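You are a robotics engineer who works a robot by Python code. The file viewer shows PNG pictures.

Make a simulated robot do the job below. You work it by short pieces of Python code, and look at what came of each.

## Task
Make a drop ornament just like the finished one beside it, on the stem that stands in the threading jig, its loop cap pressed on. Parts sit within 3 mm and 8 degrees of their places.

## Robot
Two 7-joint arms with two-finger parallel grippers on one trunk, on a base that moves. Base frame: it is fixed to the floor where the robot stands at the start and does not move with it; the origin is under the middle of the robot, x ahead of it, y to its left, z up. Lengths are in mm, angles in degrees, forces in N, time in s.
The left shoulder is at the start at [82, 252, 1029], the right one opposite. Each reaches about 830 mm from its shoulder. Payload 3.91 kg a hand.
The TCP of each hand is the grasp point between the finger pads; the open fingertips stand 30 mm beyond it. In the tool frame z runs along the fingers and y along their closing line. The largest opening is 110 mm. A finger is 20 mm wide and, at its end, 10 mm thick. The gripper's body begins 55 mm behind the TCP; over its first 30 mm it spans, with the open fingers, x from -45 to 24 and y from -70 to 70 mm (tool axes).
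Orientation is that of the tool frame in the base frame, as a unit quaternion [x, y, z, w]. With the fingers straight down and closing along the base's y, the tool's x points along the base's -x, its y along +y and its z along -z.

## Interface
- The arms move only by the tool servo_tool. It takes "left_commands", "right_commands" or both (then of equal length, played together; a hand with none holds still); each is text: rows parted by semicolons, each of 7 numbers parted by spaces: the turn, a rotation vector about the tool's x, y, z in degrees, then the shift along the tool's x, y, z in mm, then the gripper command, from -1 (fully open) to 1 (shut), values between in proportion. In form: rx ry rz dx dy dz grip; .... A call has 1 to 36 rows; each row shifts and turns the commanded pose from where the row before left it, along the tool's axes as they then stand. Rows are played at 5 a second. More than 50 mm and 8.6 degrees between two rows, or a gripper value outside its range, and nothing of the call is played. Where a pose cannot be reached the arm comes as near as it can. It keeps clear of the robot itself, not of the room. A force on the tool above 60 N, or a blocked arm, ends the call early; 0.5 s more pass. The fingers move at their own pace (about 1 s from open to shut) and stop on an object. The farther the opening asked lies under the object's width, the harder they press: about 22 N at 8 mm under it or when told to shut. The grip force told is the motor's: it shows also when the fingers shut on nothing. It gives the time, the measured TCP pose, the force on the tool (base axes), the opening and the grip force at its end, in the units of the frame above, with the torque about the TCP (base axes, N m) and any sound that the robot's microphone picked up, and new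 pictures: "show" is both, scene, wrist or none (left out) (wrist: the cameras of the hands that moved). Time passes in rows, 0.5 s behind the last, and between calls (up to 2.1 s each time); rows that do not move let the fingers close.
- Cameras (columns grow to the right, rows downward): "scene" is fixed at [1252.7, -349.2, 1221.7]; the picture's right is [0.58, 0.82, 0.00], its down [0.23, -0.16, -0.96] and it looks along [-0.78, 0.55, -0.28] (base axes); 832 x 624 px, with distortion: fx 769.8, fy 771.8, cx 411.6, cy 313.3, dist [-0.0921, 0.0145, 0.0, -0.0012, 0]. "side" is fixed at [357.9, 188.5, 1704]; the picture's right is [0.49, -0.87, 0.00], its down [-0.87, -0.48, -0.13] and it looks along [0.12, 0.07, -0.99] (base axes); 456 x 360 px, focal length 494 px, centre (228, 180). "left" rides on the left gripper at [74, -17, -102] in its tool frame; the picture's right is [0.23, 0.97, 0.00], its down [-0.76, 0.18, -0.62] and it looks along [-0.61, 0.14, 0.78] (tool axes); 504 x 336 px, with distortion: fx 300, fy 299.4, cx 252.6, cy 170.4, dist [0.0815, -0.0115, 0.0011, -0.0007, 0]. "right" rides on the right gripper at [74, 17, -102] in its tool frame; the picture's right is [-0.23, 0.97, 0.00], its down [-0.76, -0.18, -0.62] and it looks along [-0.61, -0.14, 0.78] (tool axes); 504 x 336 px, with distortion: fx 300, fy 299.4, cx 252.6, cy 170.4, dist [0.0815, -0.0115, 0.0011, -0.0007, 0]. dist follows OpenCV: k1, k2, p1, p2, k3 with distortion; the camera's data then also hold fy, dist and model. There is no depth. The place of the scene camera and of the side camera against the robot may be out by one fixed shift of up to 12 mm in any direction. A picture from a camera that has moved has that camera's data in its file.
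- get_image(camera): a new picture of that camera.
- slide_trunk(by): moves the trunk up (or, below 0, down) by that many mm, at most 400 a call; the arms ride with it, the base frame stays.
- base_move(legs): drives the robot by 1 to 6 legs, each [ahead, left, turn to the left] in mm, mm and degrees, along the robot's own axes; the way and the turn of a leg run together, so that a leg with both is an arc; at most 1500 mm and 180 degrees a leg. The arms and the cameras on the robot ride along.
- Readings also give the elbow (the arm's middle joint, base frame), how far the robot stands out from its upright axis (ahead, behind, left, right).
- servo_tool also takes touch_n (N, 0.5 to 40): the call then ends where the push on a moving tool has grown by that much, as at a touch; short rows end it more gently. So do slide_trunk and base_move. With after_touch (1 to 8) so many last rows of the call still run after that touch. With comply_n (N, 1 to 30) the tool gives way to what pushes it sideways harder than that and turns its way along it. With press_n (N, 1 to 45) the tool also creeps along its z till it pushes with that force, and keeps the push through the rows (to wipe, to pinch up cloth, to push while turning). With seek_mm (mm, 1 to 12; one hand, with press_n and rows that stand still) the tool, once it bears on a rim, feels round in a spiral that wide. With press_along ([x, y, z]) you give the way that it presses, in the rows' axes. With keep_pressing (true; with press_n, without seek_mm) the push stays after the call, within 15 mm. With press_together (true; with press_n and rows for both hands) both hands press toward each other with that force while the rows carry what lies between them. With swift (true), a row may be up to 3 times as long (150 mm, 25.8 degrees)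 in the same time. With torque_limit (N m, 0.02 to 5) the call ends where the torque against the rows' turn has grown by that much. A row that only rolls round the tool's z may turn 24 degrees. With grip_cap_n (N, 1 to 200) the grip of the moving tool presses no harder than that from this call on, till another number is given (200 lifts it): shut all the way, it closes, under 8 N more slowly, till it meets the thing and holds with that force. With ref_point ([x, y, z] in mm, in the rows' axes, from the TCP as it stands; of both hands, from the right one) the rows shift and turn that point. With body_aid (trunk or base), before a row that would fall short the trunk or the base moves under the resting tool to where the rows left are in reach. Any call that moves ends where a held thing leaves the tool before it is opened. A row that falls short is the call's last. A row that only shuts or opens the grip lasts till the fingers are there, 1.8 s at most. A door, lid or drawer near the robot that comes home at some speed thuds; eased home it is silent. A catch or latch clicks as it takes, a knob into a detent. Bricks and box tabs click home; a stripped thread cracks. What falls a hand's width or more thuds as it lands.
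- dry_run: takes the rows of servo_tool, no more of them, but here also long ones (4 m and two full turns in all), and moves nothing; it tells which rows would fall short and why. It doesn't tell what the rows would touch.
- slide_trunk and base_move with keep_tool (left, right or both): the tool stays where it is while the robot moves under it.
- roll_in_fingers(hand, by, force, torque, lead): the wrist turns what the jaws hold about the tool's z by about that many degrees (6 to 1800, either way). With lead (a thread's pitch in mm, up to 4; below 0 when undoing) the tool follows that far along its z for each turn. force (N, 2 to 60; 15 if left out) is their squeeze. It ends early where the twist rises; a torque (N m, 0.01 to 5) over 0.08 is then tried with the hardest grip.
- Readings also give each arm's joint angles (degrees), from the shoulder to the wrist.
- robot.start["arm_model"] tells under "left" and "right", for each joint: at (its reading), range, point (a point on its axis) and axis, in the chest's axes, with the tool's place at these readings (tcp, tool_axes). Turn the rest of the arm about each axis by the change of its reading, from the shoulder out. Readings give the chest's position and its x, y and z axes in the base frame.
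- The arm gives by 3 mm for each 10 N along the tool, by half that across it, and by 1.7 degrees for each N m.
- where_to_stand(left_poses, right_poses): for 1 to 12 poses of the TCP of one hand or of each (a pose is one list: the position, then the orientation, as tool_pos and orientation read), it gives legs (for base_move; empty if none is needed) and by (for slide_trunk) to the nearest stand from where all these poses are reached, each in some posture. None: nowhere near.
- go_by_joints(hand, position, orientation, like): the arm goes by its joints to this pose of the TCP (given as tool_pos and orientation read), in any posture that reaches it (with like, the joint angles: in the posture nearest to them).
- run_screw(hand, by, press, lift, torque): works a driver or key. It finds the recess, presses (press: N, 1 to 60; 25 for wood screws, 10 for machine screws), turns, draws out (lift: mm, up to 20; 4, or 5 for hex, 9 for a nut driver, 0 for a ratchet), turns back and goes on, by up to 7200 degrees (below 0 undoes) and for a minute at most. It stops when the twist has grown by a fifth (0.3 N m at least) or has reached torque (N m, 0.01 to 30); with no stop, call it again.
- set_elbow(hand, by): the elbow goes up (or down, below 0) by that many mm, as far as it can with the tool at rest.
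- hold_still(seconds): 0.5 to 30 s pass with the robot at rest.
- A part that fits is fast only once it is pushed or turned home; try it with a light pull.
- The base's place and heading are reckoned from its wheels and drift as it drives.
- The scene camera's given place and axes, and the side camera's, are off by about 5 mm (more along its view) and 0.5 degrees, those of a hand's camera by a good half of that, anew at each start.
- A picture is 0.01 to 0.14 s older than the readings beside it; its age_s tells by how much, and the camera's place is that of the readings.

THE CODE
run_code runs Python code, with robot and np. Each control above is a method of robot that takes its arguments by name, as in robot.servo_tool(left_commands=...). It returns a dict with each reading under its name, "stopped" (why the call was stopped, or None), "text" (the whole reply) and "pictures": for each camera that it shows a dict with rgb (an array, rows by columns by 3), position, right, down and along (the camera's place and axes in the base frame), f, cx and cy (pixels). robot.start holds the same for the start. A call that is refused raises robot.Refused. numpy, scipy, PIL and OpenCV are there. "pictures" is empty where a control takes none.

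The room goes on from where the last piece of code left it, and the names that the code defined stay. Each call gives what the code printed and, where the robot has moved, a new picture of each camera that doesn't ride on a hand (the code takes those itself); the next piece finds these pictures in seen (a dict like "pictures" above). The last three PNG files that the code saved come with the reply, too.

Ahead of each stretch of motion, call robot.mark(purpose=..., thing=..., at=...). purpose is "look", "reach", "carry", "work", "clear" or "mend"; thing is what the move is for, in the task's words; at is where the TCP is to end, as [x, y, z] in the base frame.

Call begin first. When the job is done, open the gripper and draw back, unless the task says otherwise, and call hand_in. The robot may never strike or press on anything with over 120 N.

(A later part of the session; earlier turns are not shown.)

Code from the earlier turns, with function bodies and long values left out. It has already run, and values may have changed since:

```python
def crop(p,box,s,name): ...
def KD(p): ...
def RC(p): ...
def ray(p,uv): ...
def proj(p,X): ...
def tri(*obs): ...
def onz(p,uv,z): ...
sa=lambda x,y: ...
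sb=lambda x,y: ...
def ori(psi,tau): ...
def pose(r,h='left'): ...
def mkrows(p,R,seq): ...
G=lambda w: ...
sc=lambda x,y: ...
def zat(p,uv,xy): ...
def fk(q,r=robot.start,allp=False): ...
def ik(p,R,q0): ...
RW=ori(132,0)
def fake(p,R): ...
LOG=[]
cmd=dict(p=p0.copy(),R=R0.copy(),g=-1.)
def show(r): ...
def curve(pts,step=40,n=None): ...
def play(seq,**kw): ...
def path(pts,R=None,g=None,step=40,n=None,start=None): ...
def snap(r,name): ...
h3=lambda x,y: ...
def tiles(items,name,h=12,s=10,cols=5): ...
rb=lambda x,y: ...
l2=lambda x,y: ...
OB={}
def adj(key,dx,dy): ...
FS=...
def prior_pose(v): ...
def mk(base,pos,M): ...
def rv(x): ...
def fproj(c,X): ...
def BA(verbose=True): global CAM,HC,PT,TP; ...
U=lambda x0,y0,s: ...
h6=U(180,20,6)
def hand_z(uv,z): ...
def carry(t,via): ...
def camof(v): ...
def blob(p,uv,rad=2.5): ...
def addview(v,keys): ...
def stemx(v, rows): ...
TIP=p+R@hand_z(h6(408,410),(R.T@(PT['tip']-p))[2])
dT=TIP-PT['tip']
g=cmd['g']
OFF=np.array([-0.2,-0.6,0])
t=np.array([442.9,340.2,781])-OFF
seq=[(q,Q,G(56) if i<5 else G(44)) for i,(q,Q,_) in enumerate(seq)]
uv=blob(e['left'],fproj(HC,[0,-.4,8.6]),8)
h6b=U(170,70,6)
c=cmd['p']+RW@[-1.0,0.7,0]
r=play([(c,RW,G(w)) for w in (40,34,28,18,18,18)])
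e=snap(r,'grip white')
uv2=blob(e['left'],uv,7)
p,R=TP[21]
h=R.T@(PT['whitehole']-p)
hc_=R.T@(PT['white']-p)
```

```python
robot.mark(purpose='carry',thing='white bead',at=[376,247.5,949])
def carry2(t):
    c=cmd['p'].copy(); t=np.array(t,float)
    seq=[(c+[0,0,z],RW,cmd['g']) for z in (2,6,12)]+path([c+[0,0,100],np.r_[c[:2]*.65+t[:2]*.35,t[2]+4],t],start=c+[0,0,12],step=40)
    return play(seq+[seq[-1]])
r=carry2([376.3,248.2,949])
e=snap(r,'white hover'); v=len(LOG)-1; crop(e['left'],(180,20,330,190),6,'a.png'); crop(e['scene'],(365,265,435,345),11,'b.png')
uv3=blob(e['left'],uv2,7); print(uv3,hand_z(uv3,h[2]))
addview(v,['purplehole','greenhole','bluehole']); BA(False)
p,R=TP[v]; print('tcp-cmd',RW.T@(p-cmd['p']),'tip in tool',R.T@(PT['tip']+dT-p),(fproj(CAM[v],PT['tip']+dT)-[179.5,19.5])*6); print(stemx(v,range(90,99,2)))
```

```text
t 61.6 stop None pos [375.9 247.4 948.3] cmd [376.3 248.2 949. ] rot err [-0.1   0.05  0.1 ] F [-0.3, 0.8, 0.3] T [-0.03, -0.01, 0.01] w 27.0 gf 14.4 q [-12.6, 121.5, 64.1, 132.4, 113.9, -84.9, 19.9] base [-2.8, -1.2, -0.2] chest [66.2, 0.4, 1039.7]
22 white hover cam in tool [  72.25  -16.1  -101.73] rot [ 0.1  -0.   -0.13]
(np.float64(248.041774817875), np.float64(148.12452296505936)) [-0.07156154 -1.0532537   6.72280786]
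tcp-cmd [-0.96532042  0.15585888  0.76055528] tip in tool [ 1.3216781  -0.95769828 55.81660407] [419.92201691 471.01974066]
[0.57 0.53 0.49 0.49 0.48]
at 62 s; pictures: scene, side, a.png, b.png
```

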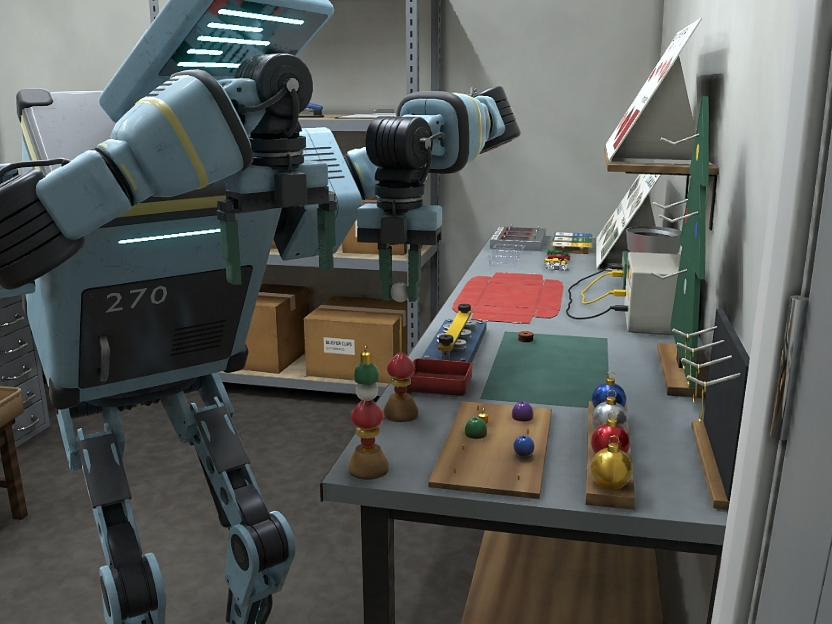

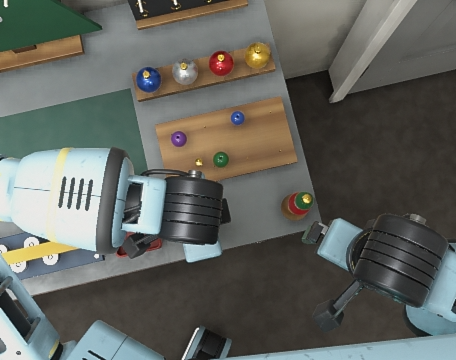

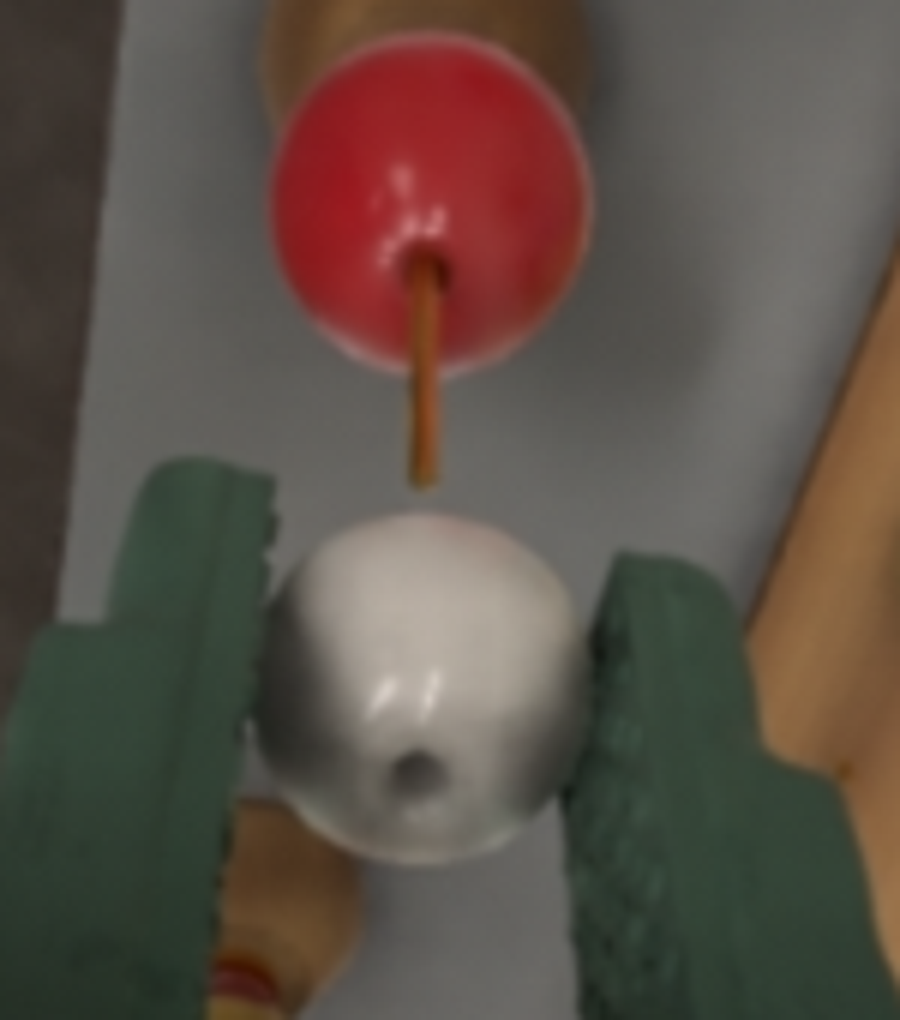

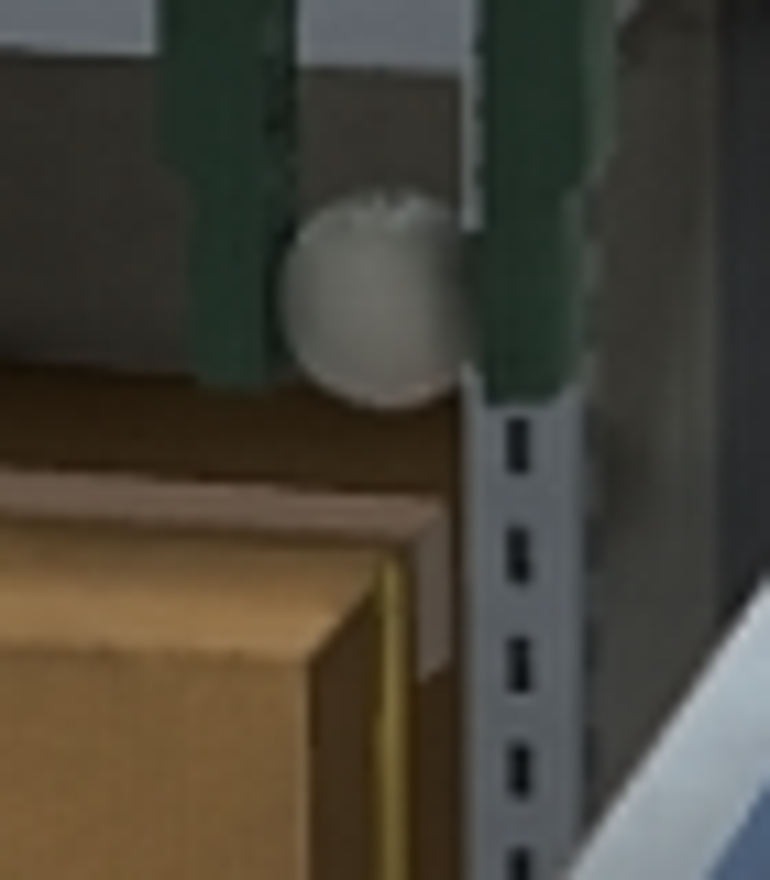

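```python
print(hand_z(h6(423,477),55.8),hand_z(h6(423,688),18.7))
robot.mark(purpose='carry',thing='white bead',at=[376,247.5,871])
c=cmd['p'].copy(); d=RW@[-0.15,0.05,0]; g=cmd['g']
seq=[(c+d+[0,0,-z],RW,g) for z in [4,9,14,18,21,23,25,27,29,32,36]]
r=play(seq,touch_n=3)
e=snap(r,'white in'); v=len(LOG)-1
addview(v,['purplehole','greenhole','bluehole']); BA(False)
p,R=TP[v]; print('tcp-cmd',RW.T@(p-cmd['p']),'tip in tool',R.T@(PT['tip']+dT-p))
crop(e['left'],(180,20,330,190),5,'a.png'); crop(e['scene'],(360,285,445,425),7,'b.png')
```

```text
[ 0.80103408 -0.53751003 55.8       ] [ 0.09271111 -0.24104569 18.7       ]
t 64.2 stop None pos [375.1 248.  913.2] cmd [376.4 248.1 913. ] rot err [-0.1   0.05  0.1 ] F [-1.2, -0.7, -0.1] T [-0.02, -0.02, 0.0] w 27.0 gf 15.0 q [-17.1, 120.9, 62.1, 134.7, 108.0, -81.5, 21.6] base [-2.8, -1.2, -0.2] chest [66.2, 0.3, 1039.9]
23 white in cam in tool [  72.43  -18.09 -101.63] rot [ 0.1   0.   -0.09]
tcp-cmd [ 0.21689074 -1.01080502 -0.08953712] tip in tool [ 0.25344082  0.10769215 20.67054859]
at 64 s; pictures: scene, side, a.png, b.png
```

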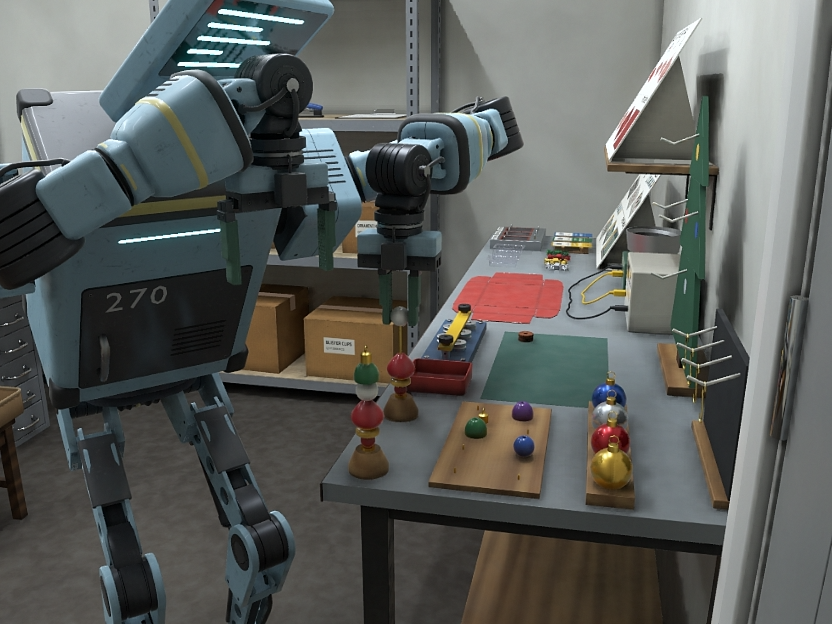

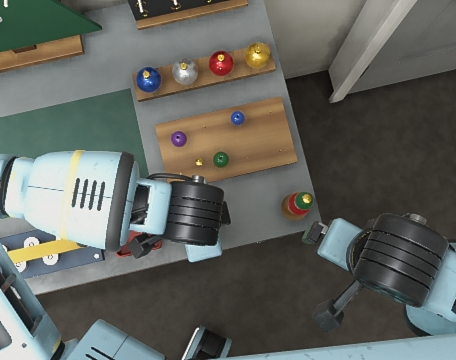

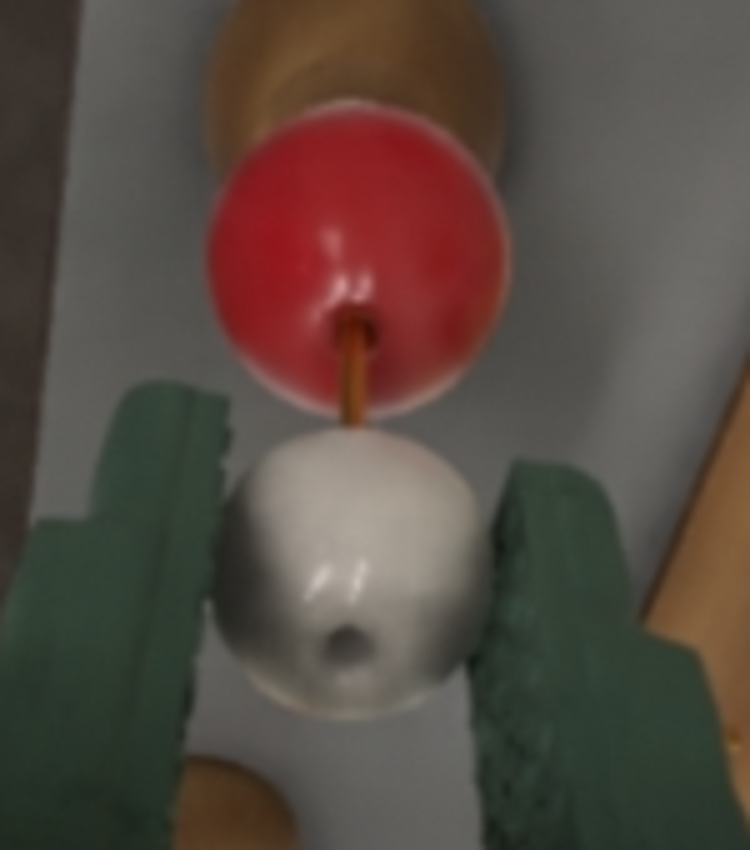

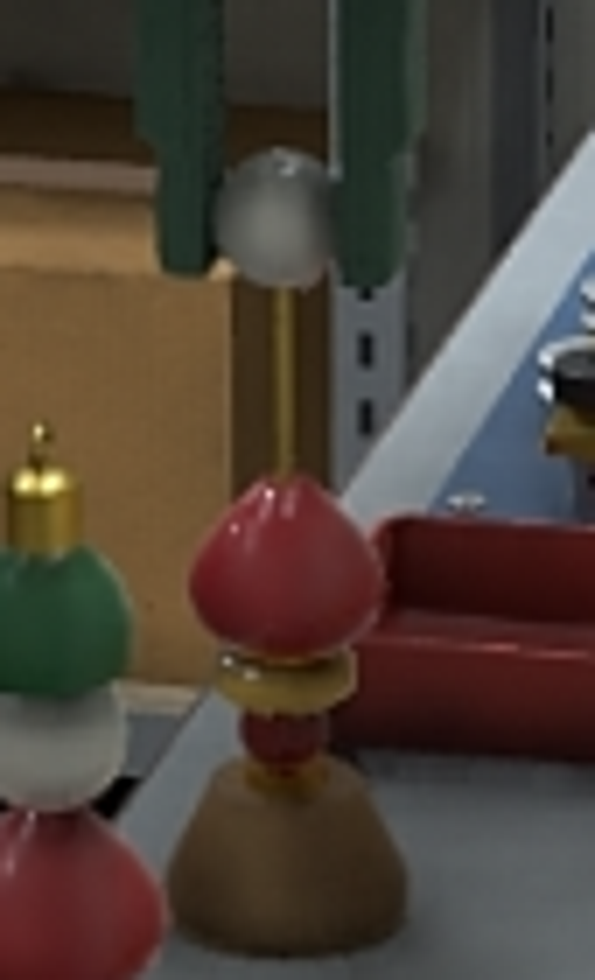

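```python
s7=U(360,285,7); zt=zat(CAM['S'],s7(286,481),TIP[:2])[2]; zb=zat(CAM['S'],s7(284,289),TIP[:2])[2]; print(zt,zb)
robot.mark(purpose='carry',thing='white bead',at=[376,247.5,872])
c=cmd['p'].copy(); g=cmd['g']; dz=min(41.5,zb-zt-1)
seq=[(c+RW@[-0.2*u,0.1*u,0]+[0,0,-dz*u],RW,g) for u in np.linspace(0,1,10)[1:]]
r=play(seq,touch_n=3)
e=snap(r,'white down'); crop(e['left'],(160,40,350,240),4,'a.png'); crop(e['scene'],(360,295,445,425),7,'b.png')
```

```text
835.9 877.8
t 66.4 stop None pos [376.  248.  871.5] cmd [376.6 248.  872.1] rot err [-0.1   0.05  0.1 ] F [0.9, 0.5, 0.2] T [0.01, -0.02, -0.04] w 27.0 gf 15.0 q [-21.0, 121.5, 58.1, 136.2, 101.4, -76.7, 23.5] base [-2.8, -1.2, -0.2] chest [66.2, 0.3, 1039.9]
24 white down cam in tool [  73.02  -19.04 -102.92] rot [-0.04  0.07 -0.01]
at 66 s; pictures: scene, side, a.png, b.png
```

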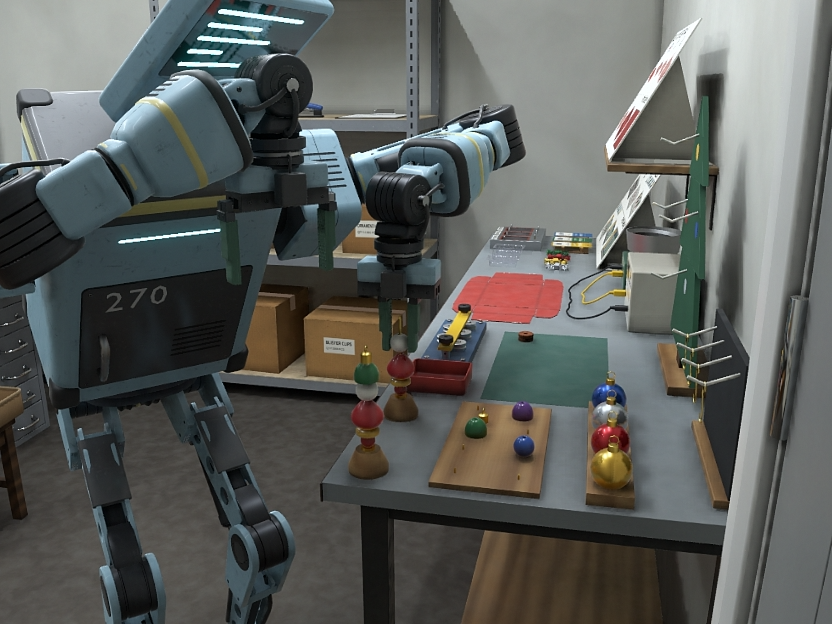

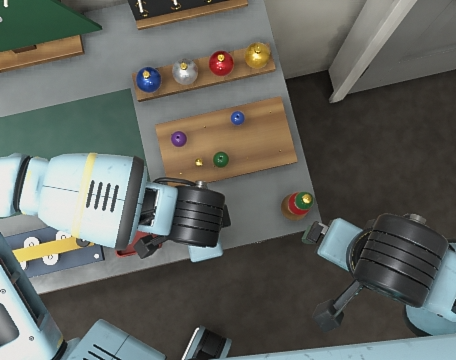

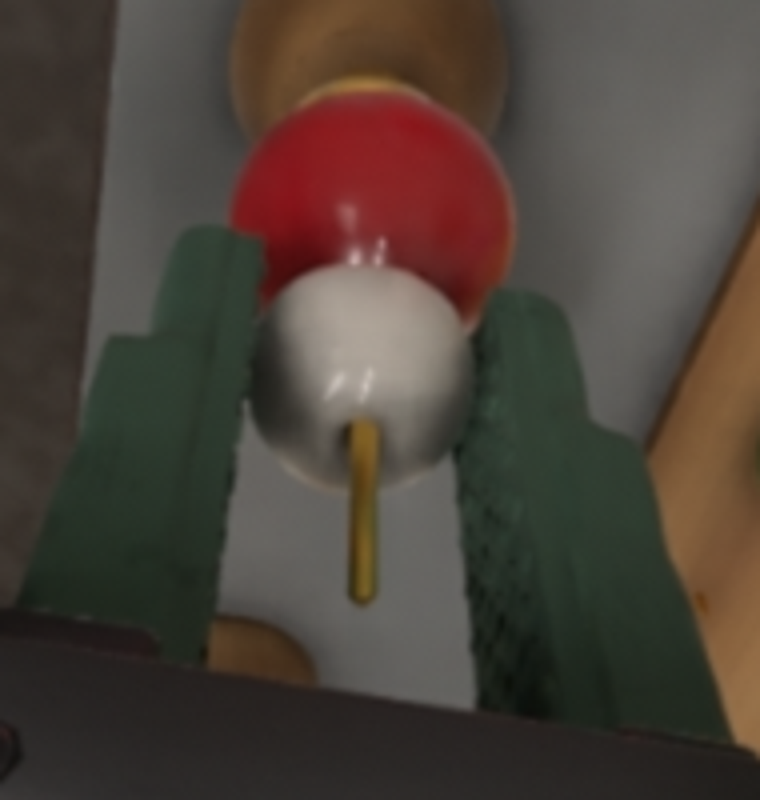

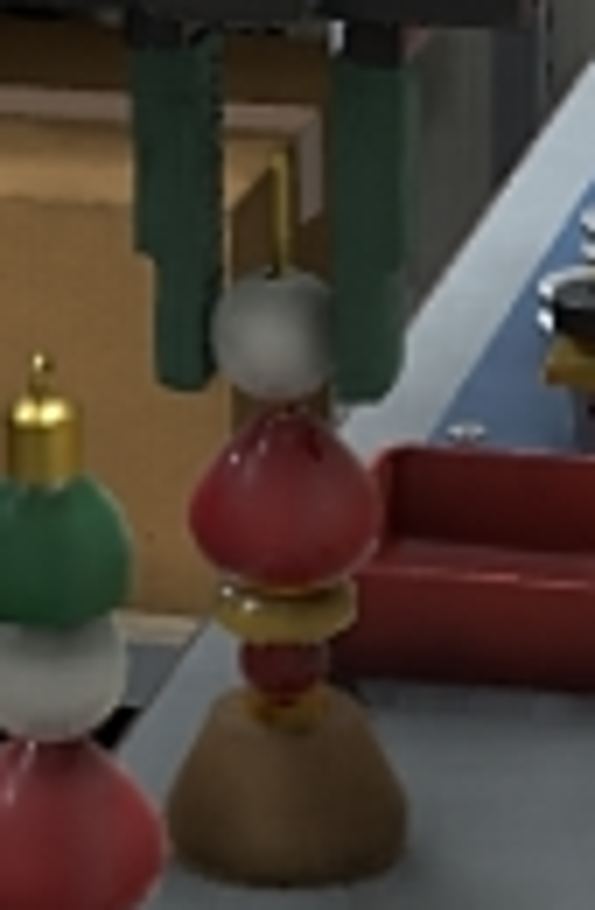

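```python
robot.mark(purpose='clear',thing='white bead',at=[376,248,895])
c=cmd['p'].copy()
r=play([(c,RW,G(33)),(c,RW,G(46)),(c,RW,G(46)),(c+[0,0,6],RW,G(46)),(c+[0,0,22],RW,G(46))])
robot.mark(purpose='reach',thing='green dome bead',at=[504.7,284.9,779])
t=np.r_[PT['greenhole'][:2],779.2]-OFF
seq=path([c+[0,0,72],[445,268,944],t+[0,0,130],t+[0,0,8]],step=40)+[(t+[0,0,3],RW,G(46)),(t,RW,G(46))]
print(np.array([s[0] for s in seq]).round())
r=play(seq)
e=snap(r,'at green'); v=len(LOG)-1; crop(e['left'],(170,30,340,200),5,'a.png'); crop(e['scene'],(370,305,520,445),7,'b.png')
uv=blob(e['left'],fproj(HC,[0,-.4,9]),8); print(uv,hand_z(uv,9))
```

```text
t 68.3 stop None pos [376.1 247.9 892.6] cmd [376.6 248.  894.1] rot err [-0.1   0.05  0.1 ] F [0.0, 0.4, 0.6] T [-0.02, -0.03, 0.01] w 45.9 gf 0.0 q [-18.3, 121.2, 59.4, 135.5, 105.0, -78.8, 22.2] base [-2.8, -1.2, -0.2] chest [66.2, 0.3, 1039.9]
[[377. 248. 900.]
 [377. 248. 916.]
 [385. 250. 938.]
 [413. 259. 944.]
 [445. 268. 939.]
 [477. 278. 925.]
 [498. 284. 897.]
 [504. 285. 863.]
 [505. 286. 833.]
 [505. 286. 809.]
 [505. 286. 793.]
 [505. 286. 787.]
 [505. 286. 782.]
 [505. 286. 779.]]
t 71.5 stop None pos [503.5 285.6 780.6] cmd [505.1 285.7 779.2] rot err [-0.1   0.05  0.1 ] F [0.8, -0.3, -0.2] T [-0.01, 0.01, 0.01] w 45.9 gf 0.0 q [-36.6, 129.6, 54.6, 107.7, 96.0, -67.1, 4.4] base [-2.8, -1.2, -0.2] chest [66.4, -0.4, 1039.2]
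25 at green cam in tool [  72.75  -17.4  -102.63] rot [ 0.07  0.05 -0.03]
(np.float64(250.6671552224378), np.float64(144.8731348334322)) [0.42703693 0.02706676 9.        ]
at 71 s; pictures: scene, side, a.png, b.png
```

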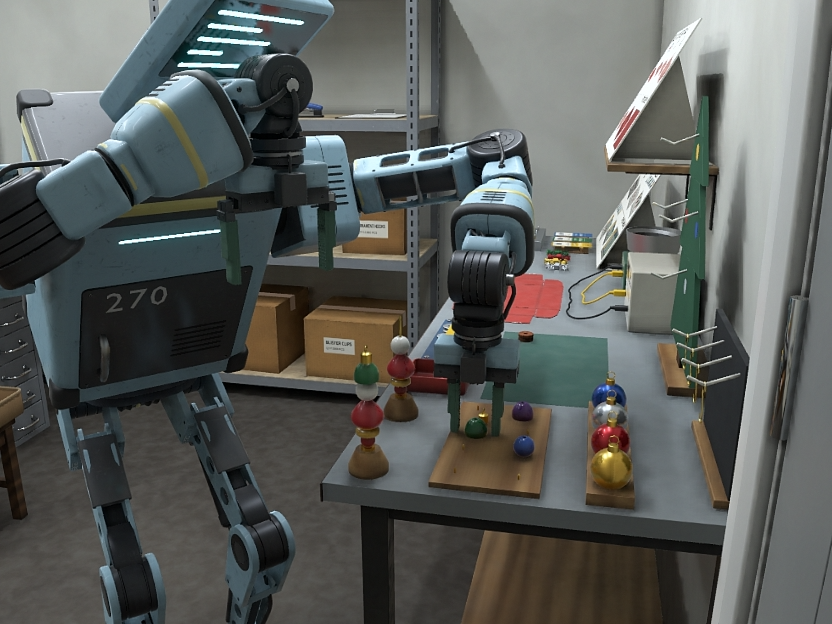

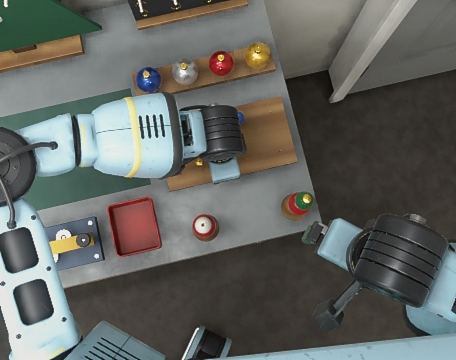

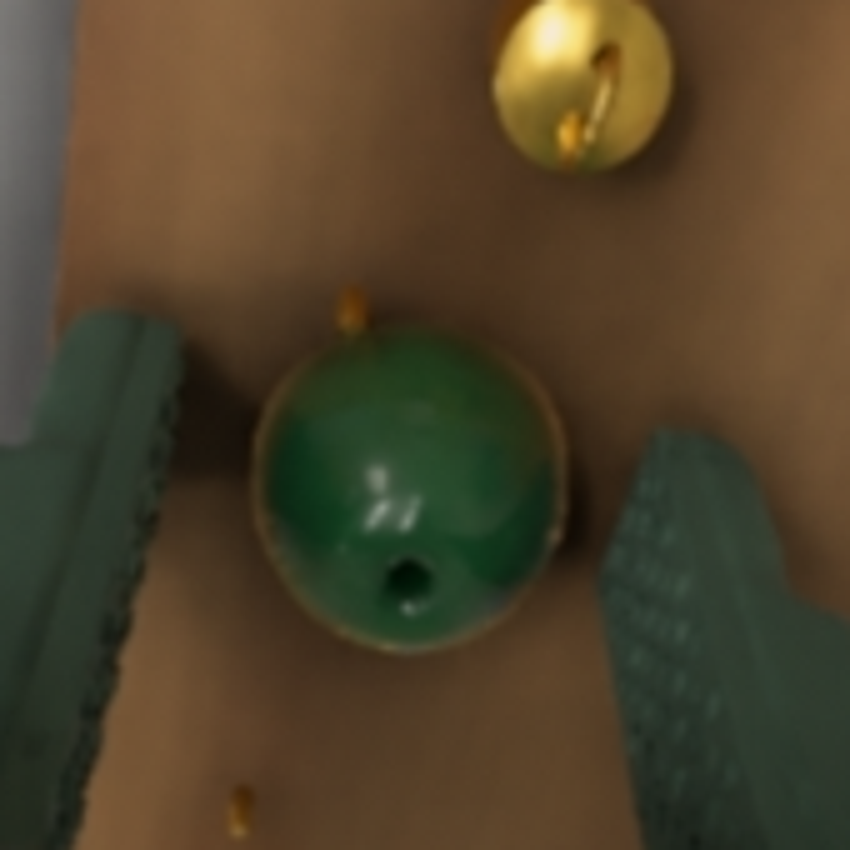

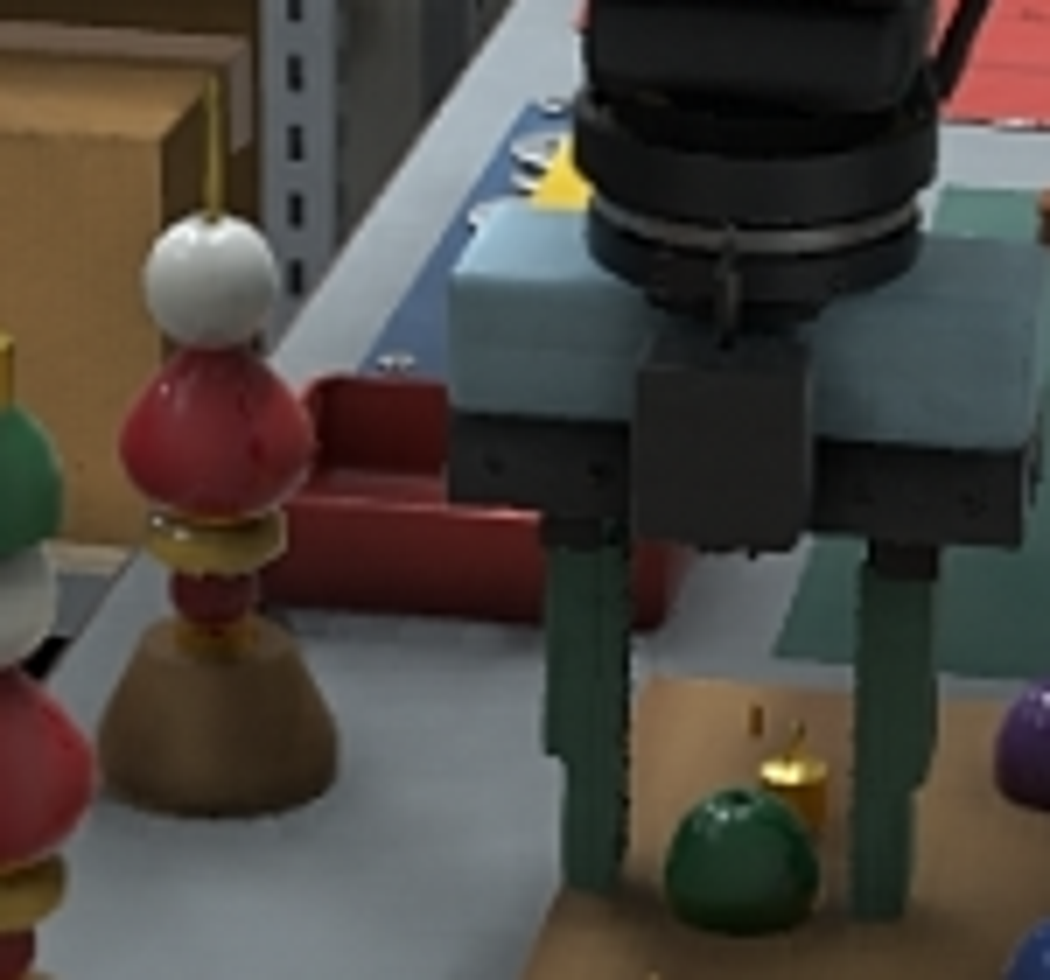

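```python
OB[25,'greenhole']=uv
s7b=U(370,305,7); FS.append((25,(-10,-22.95,30),s7b(613,893)));FS.append((25,(-10,22.95,30),s7b(853,919)))
robot.mark(purpose='reach',thing='green dome bead',at=[504.7,284.9,779])
c=cmd['p']+RW@[-0.3,0.4,1.3]
r=play([(c,RW,G(w)) for w in (42,36,30,20,20,20)]); print([l for l in r['text'].split('\n') if 'mean' in l])
e=snap(r,'grip green'); v=len(LOG)-1; crop(e['left'],(170,30,340,200),5,'a.png'); crop(e['scene'],(440,390,520,455),10,'b.png')
uv2=blob(e['left'],uv,7); OB[v,'greenhole']=uv2
BA(False); p,R=TP[v]; h=R.T@(PT['greenhole']-p); print(h,p-cmd['p'],uv2,hand_z(uv2,h[2]), TP[25][0])
```

```text
t 72.9 stop None pos [506.2 286.4 778.3] cmd [505.6 285.7 777.9] rot err [-0.1   0.05  0.1 ] F [-0.2, 0.1, -0.9] T [-0.03, 0.03, -0.01] w 30.4 gf 13.9 q [-36.9, 129.7, 54.5, 107.4, 95.8, -66.8, 4.2] base [-2.8, -1.2, -0.2] chest [66.4, -0.4, 1039.2]
['left_mean force: [-0.29, 0.18, -0.22]', 'right_mean force: [0.1, 0.05, -0.22]']
26 grip green cam in tool [  74.98  -18.08 -101.83] rot [ 0.08 -0.   -0.19]
[-1.21560096 -0.71640121  8.11816162] [-0.89224204  0.74193811  0.04101476] (np.float64(248.45868863485126), np.float64(148.77727042336812)) [-1.29189929 -0.62223311  8.11816162] [504.14702529 285.513671   780.90520947]
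at 73 s; pictures: scene, side, a.png, b.png
```

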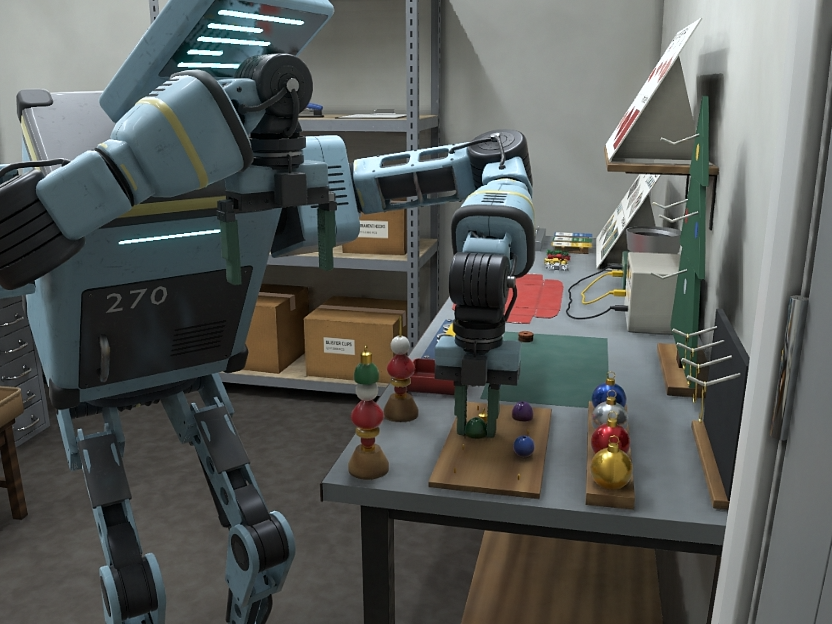

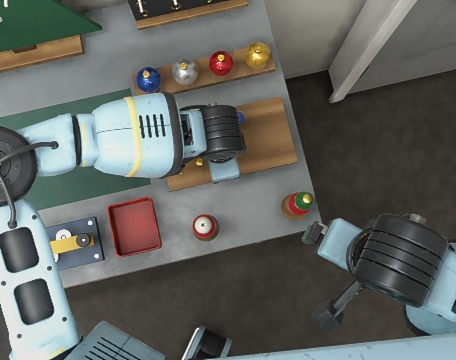

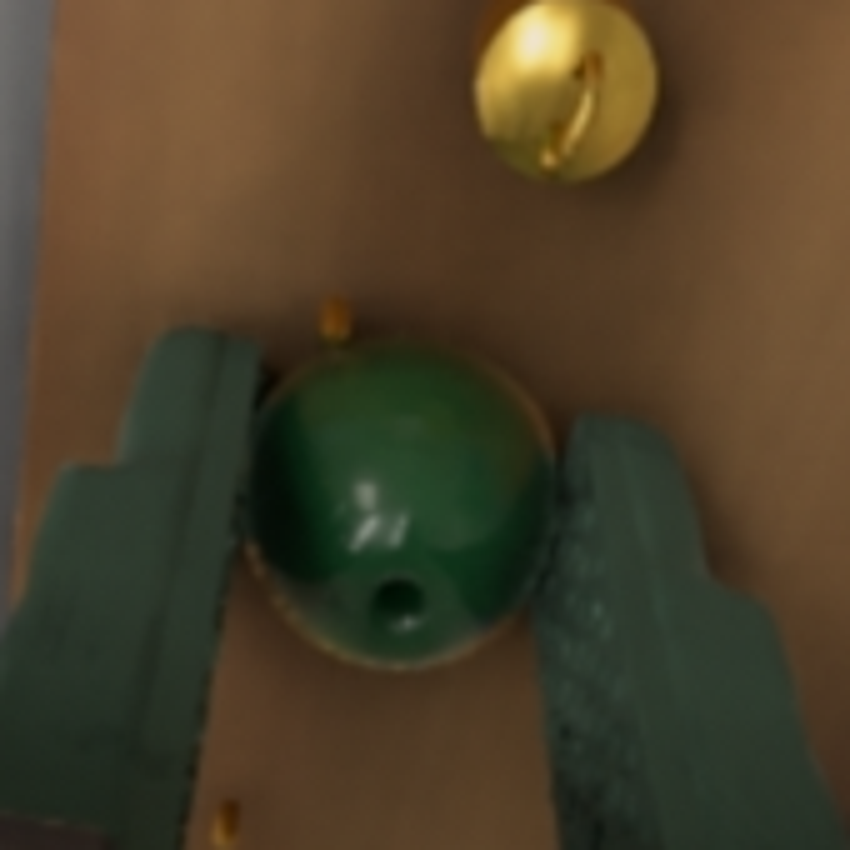

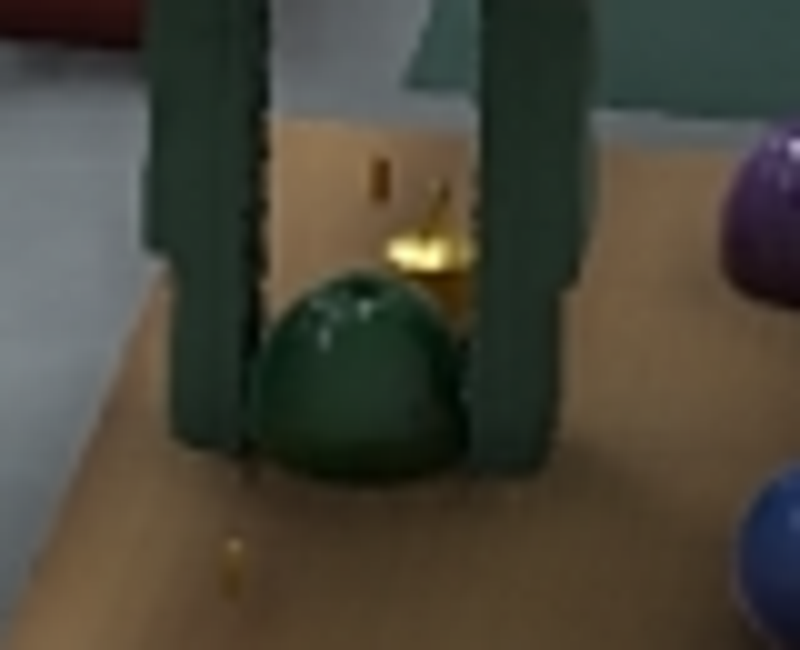

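```python
robot.mark(purpose='carry',thing='green dome bead',at=[375.3,248.8,959])
r=carry2([375.5,249.4,959])
e=snap(r,'green hover'); v=len(LOG)-1; crop(e['left'],(180,20,330,190),6,'a.png'); crop(e['scene'],(365,265,435,345),11,'b.png')
uv3=blob(e['left'],uv2,7); print(uv3,hand_z(uv3,h[2]))
addview(v,['purplehole','bluehole']); BA(False)
p,R=TP[v]; print('tcp-cmd',RW.T@(p-cmd['p']),'tip in tool',R.T@(PT['tip']+dT-p),(fproj(CAM[v],PT['tip']+dT)-[179.5,19.5])*6)
```

```text
t 76.0 stop None pos [375.8 251.7 958.8] cmd [375.5 249.4 959. ] rot err [-0.1   0.05  0.1 ] F [0.0, 0.1, -0.8] T [0.03, -0.01, 0.05] w 30.4 gf 14.1 q [-12.2, 120.8, 65.2, 131.7, 114.9, -86.6, 19.0] base [-2.8, -1.2, -0.2] chest [65.8, 0.5, 1041.0]
27 green hover cam in tool [  73.42  -16.66 -102.33] rot [ 0.1  -0.03 -0.13]
(np.float64(248.04210669925993), np.float64(148.80708906144883)) [-1.35094897 -0.80393552  8.11816162]
tcp-cmd [1.15600209 2.27180534 0.00294621] tip in tool [-2.19784611 -3.27242119 66.59034727] [390.3921771  451.49990914]
at 76 s; pictures: scene, side, a.png, b.png
```

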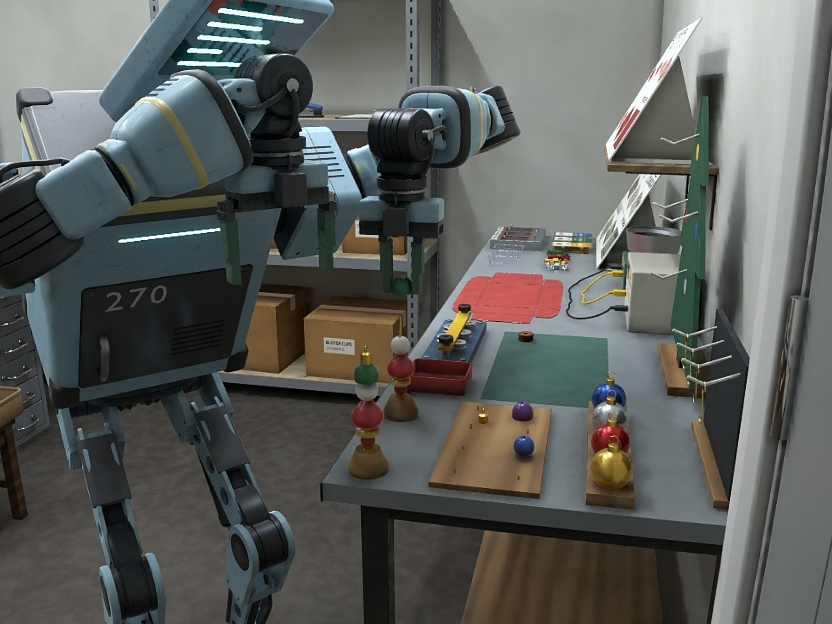

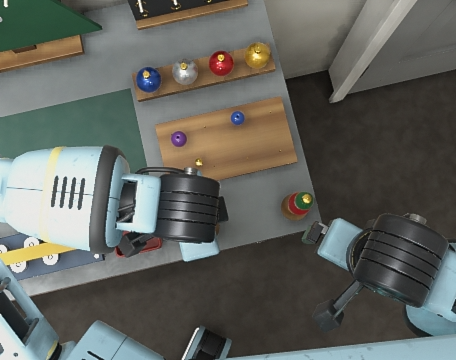

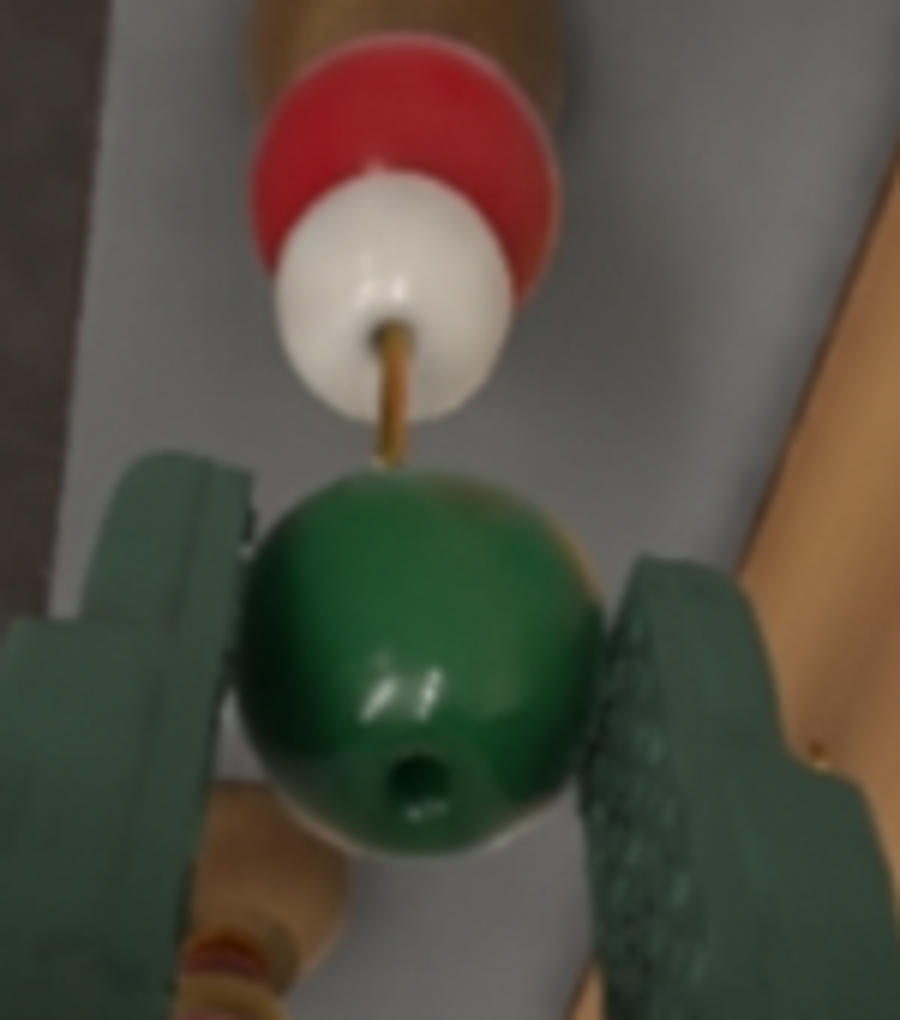

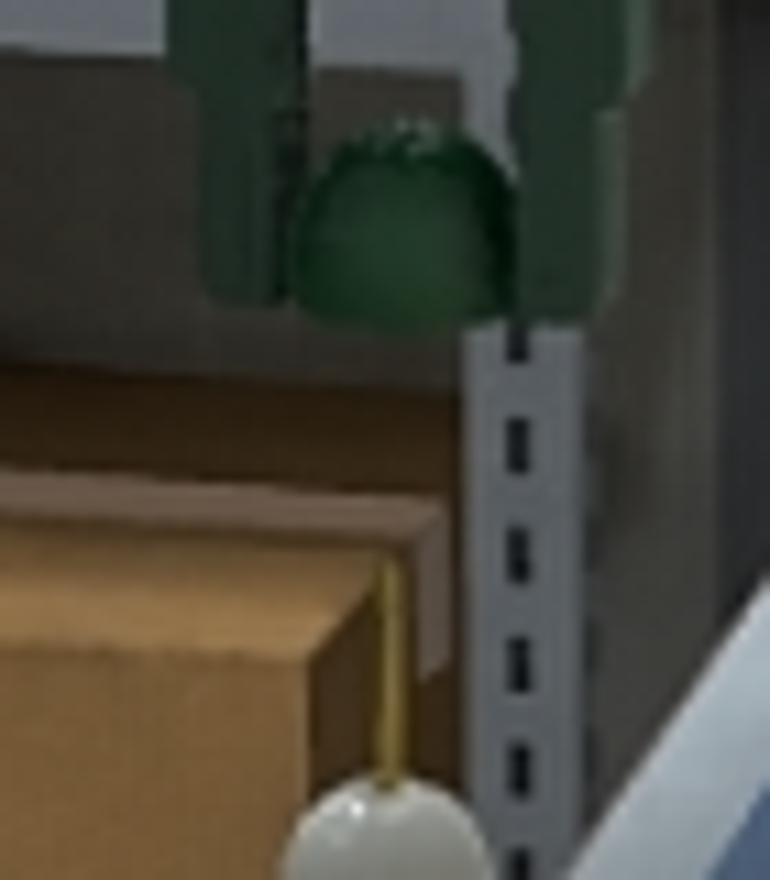

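```python
p,R=TP[27]; TIP=p+R@hand_z(h6(392,454),(R.T@(PT['tip']-p))[2]); print(TIP); dT=TIP-PT['tip']
B=np.array([-1.3,-0.4])
robot.mark(purpose='carry',thing='green dome bead',at=[375.3,248.8,896])
t=cmd['p']+RW@[-0.1,-0.5,0]+[0,0,-29.5]
seq=path([t],step=12); r=play(seq+[seq[-1]])
e=snap(r,'green near'); v=len(LOG)-1
addview(v,['purplehole','bluehole']); BA(False)
p,R=TP[v]; print('tcp-cmd',RW.T@(p-cmd['p']),'tip in tool',R.T@(PT['tip']+dT-p),(fproj(CAM[v],PT['tip']+dT-[0,0,30])-[179.5,19.5])*6)
crop(e['left'],(180,20,330,190),6,'a.png'); crop(e['scene'],(365,270,435,350),11,'b.png')
```

```text
[375.76152773 247.85029752 892.40978406]
t 77.3 stop None pos [375.8 249.1 929.8] cmd [375.2 249.  929.5] rot err [-0.1   0.05  0.1 ] F [0.5, -0.2, 0.1] T [-0.01, -0.03, -0.01] w 30.4 gf 14.3 q [-14.7, 120.8, 62.6, 133.9, 110.8, -83.0, 20.6] base [-2.8, -1.2, -0.2] chest [65.8, 0.4, 1041.1]
28 green near cam in tool [  73.84  -18.31 -102.53] rot [ 0.04  0.02 -0.09]
tcp-cmd [-0.10843283  0.2099635  -0.52355209] tip in tool [-1.11889597 -0.50373737 37.60613925] [419.96137707 443.28306954]
at 77 s; pictures: scene, side, a.png, b.png
```

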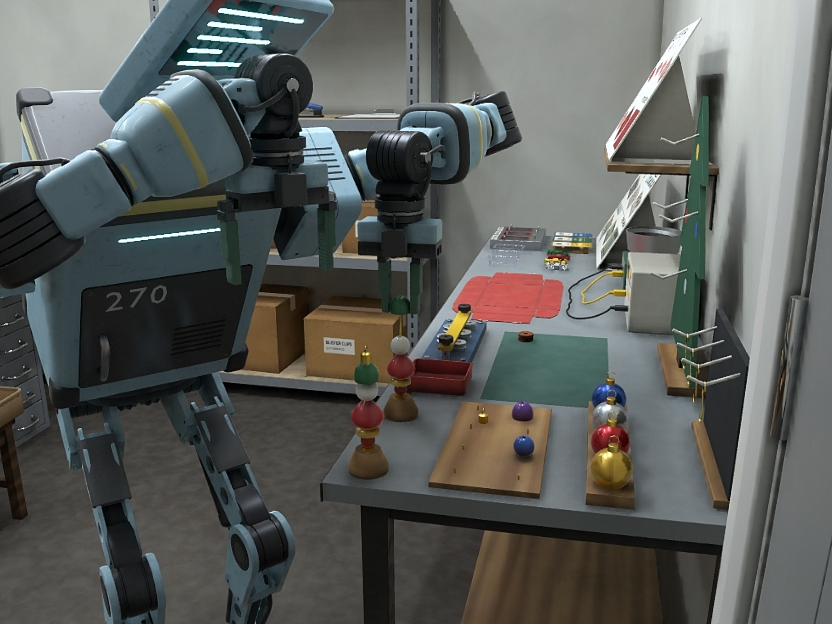

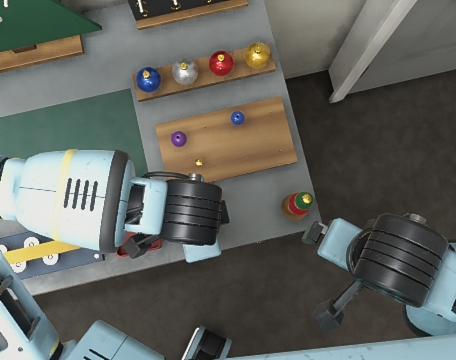

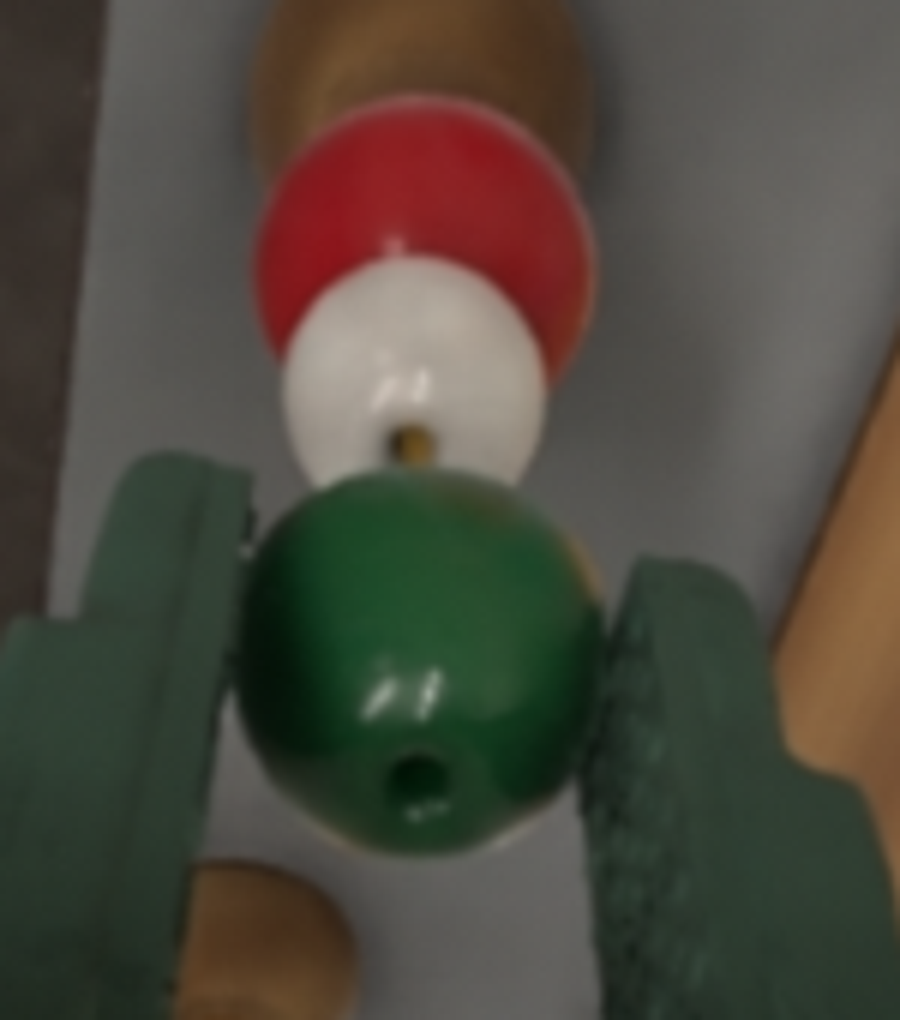

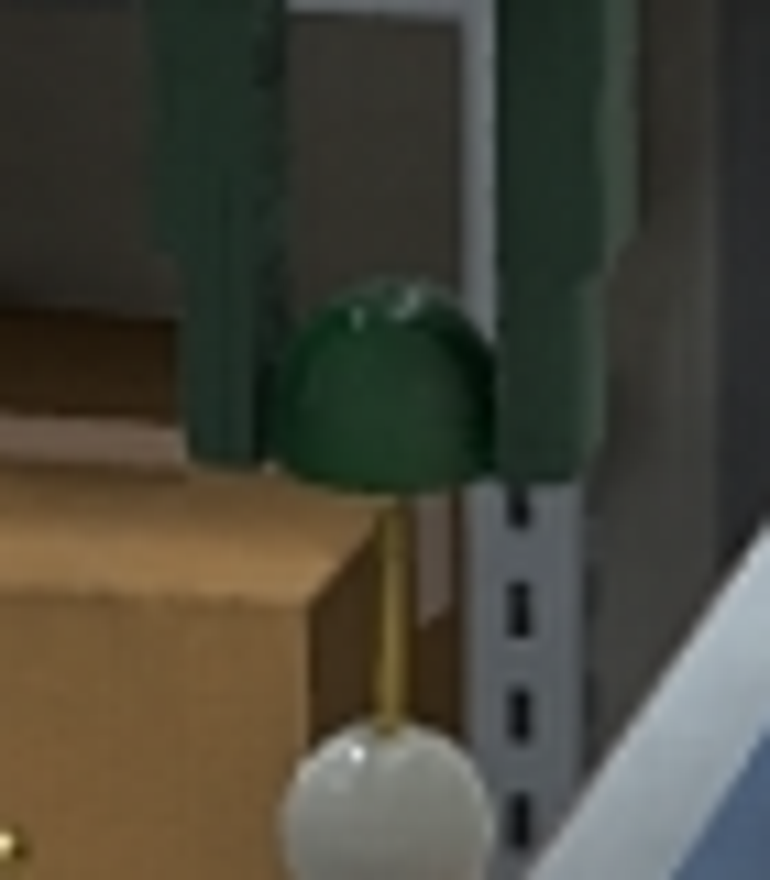

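```python
robot.mark(purpose='carry',thing='green dome bead',at=[375.3,248.8,895])
c=cmd['p'].copy(); d=RW@[0.15,0.0,0]; g=cmd['g']
seq=[(c+d+[0,0,-z],RW,g) for z in [1.5,3.5,5.5,7.5,10,13,17,21,25,29,32,34.5]]
r=play(seq,touch_n=3)
e=snap(r,'green down'); crop(e['left'],(180,20,330,190),6,'a.png'); crop(e['scene'],(360,285,445,425),7,'b.png')
```

```text
t 80.2 stop None pos [372.8 249.8 894.5] cmd [375.1 249.1 895. ] rot err [-0.1   0.05  0.1 ] F [0.9, 0.5, -0.6] T [0.03, 0.01, -0.01] w 30.4 gf 14.4 q [-18.7, 120.5, 60.5, 135.9, 105.0, -79.7, 22.3] base [-2.8, -1.2, -0.2] chest [65.1, -1.9, 1039.9]
29 green down cam in tool [  72.56  -18.24 -102.83] rot [ 0.11  0.03 -0.08]
at 80 s; pictures: scene, side, a.png, b.png
```

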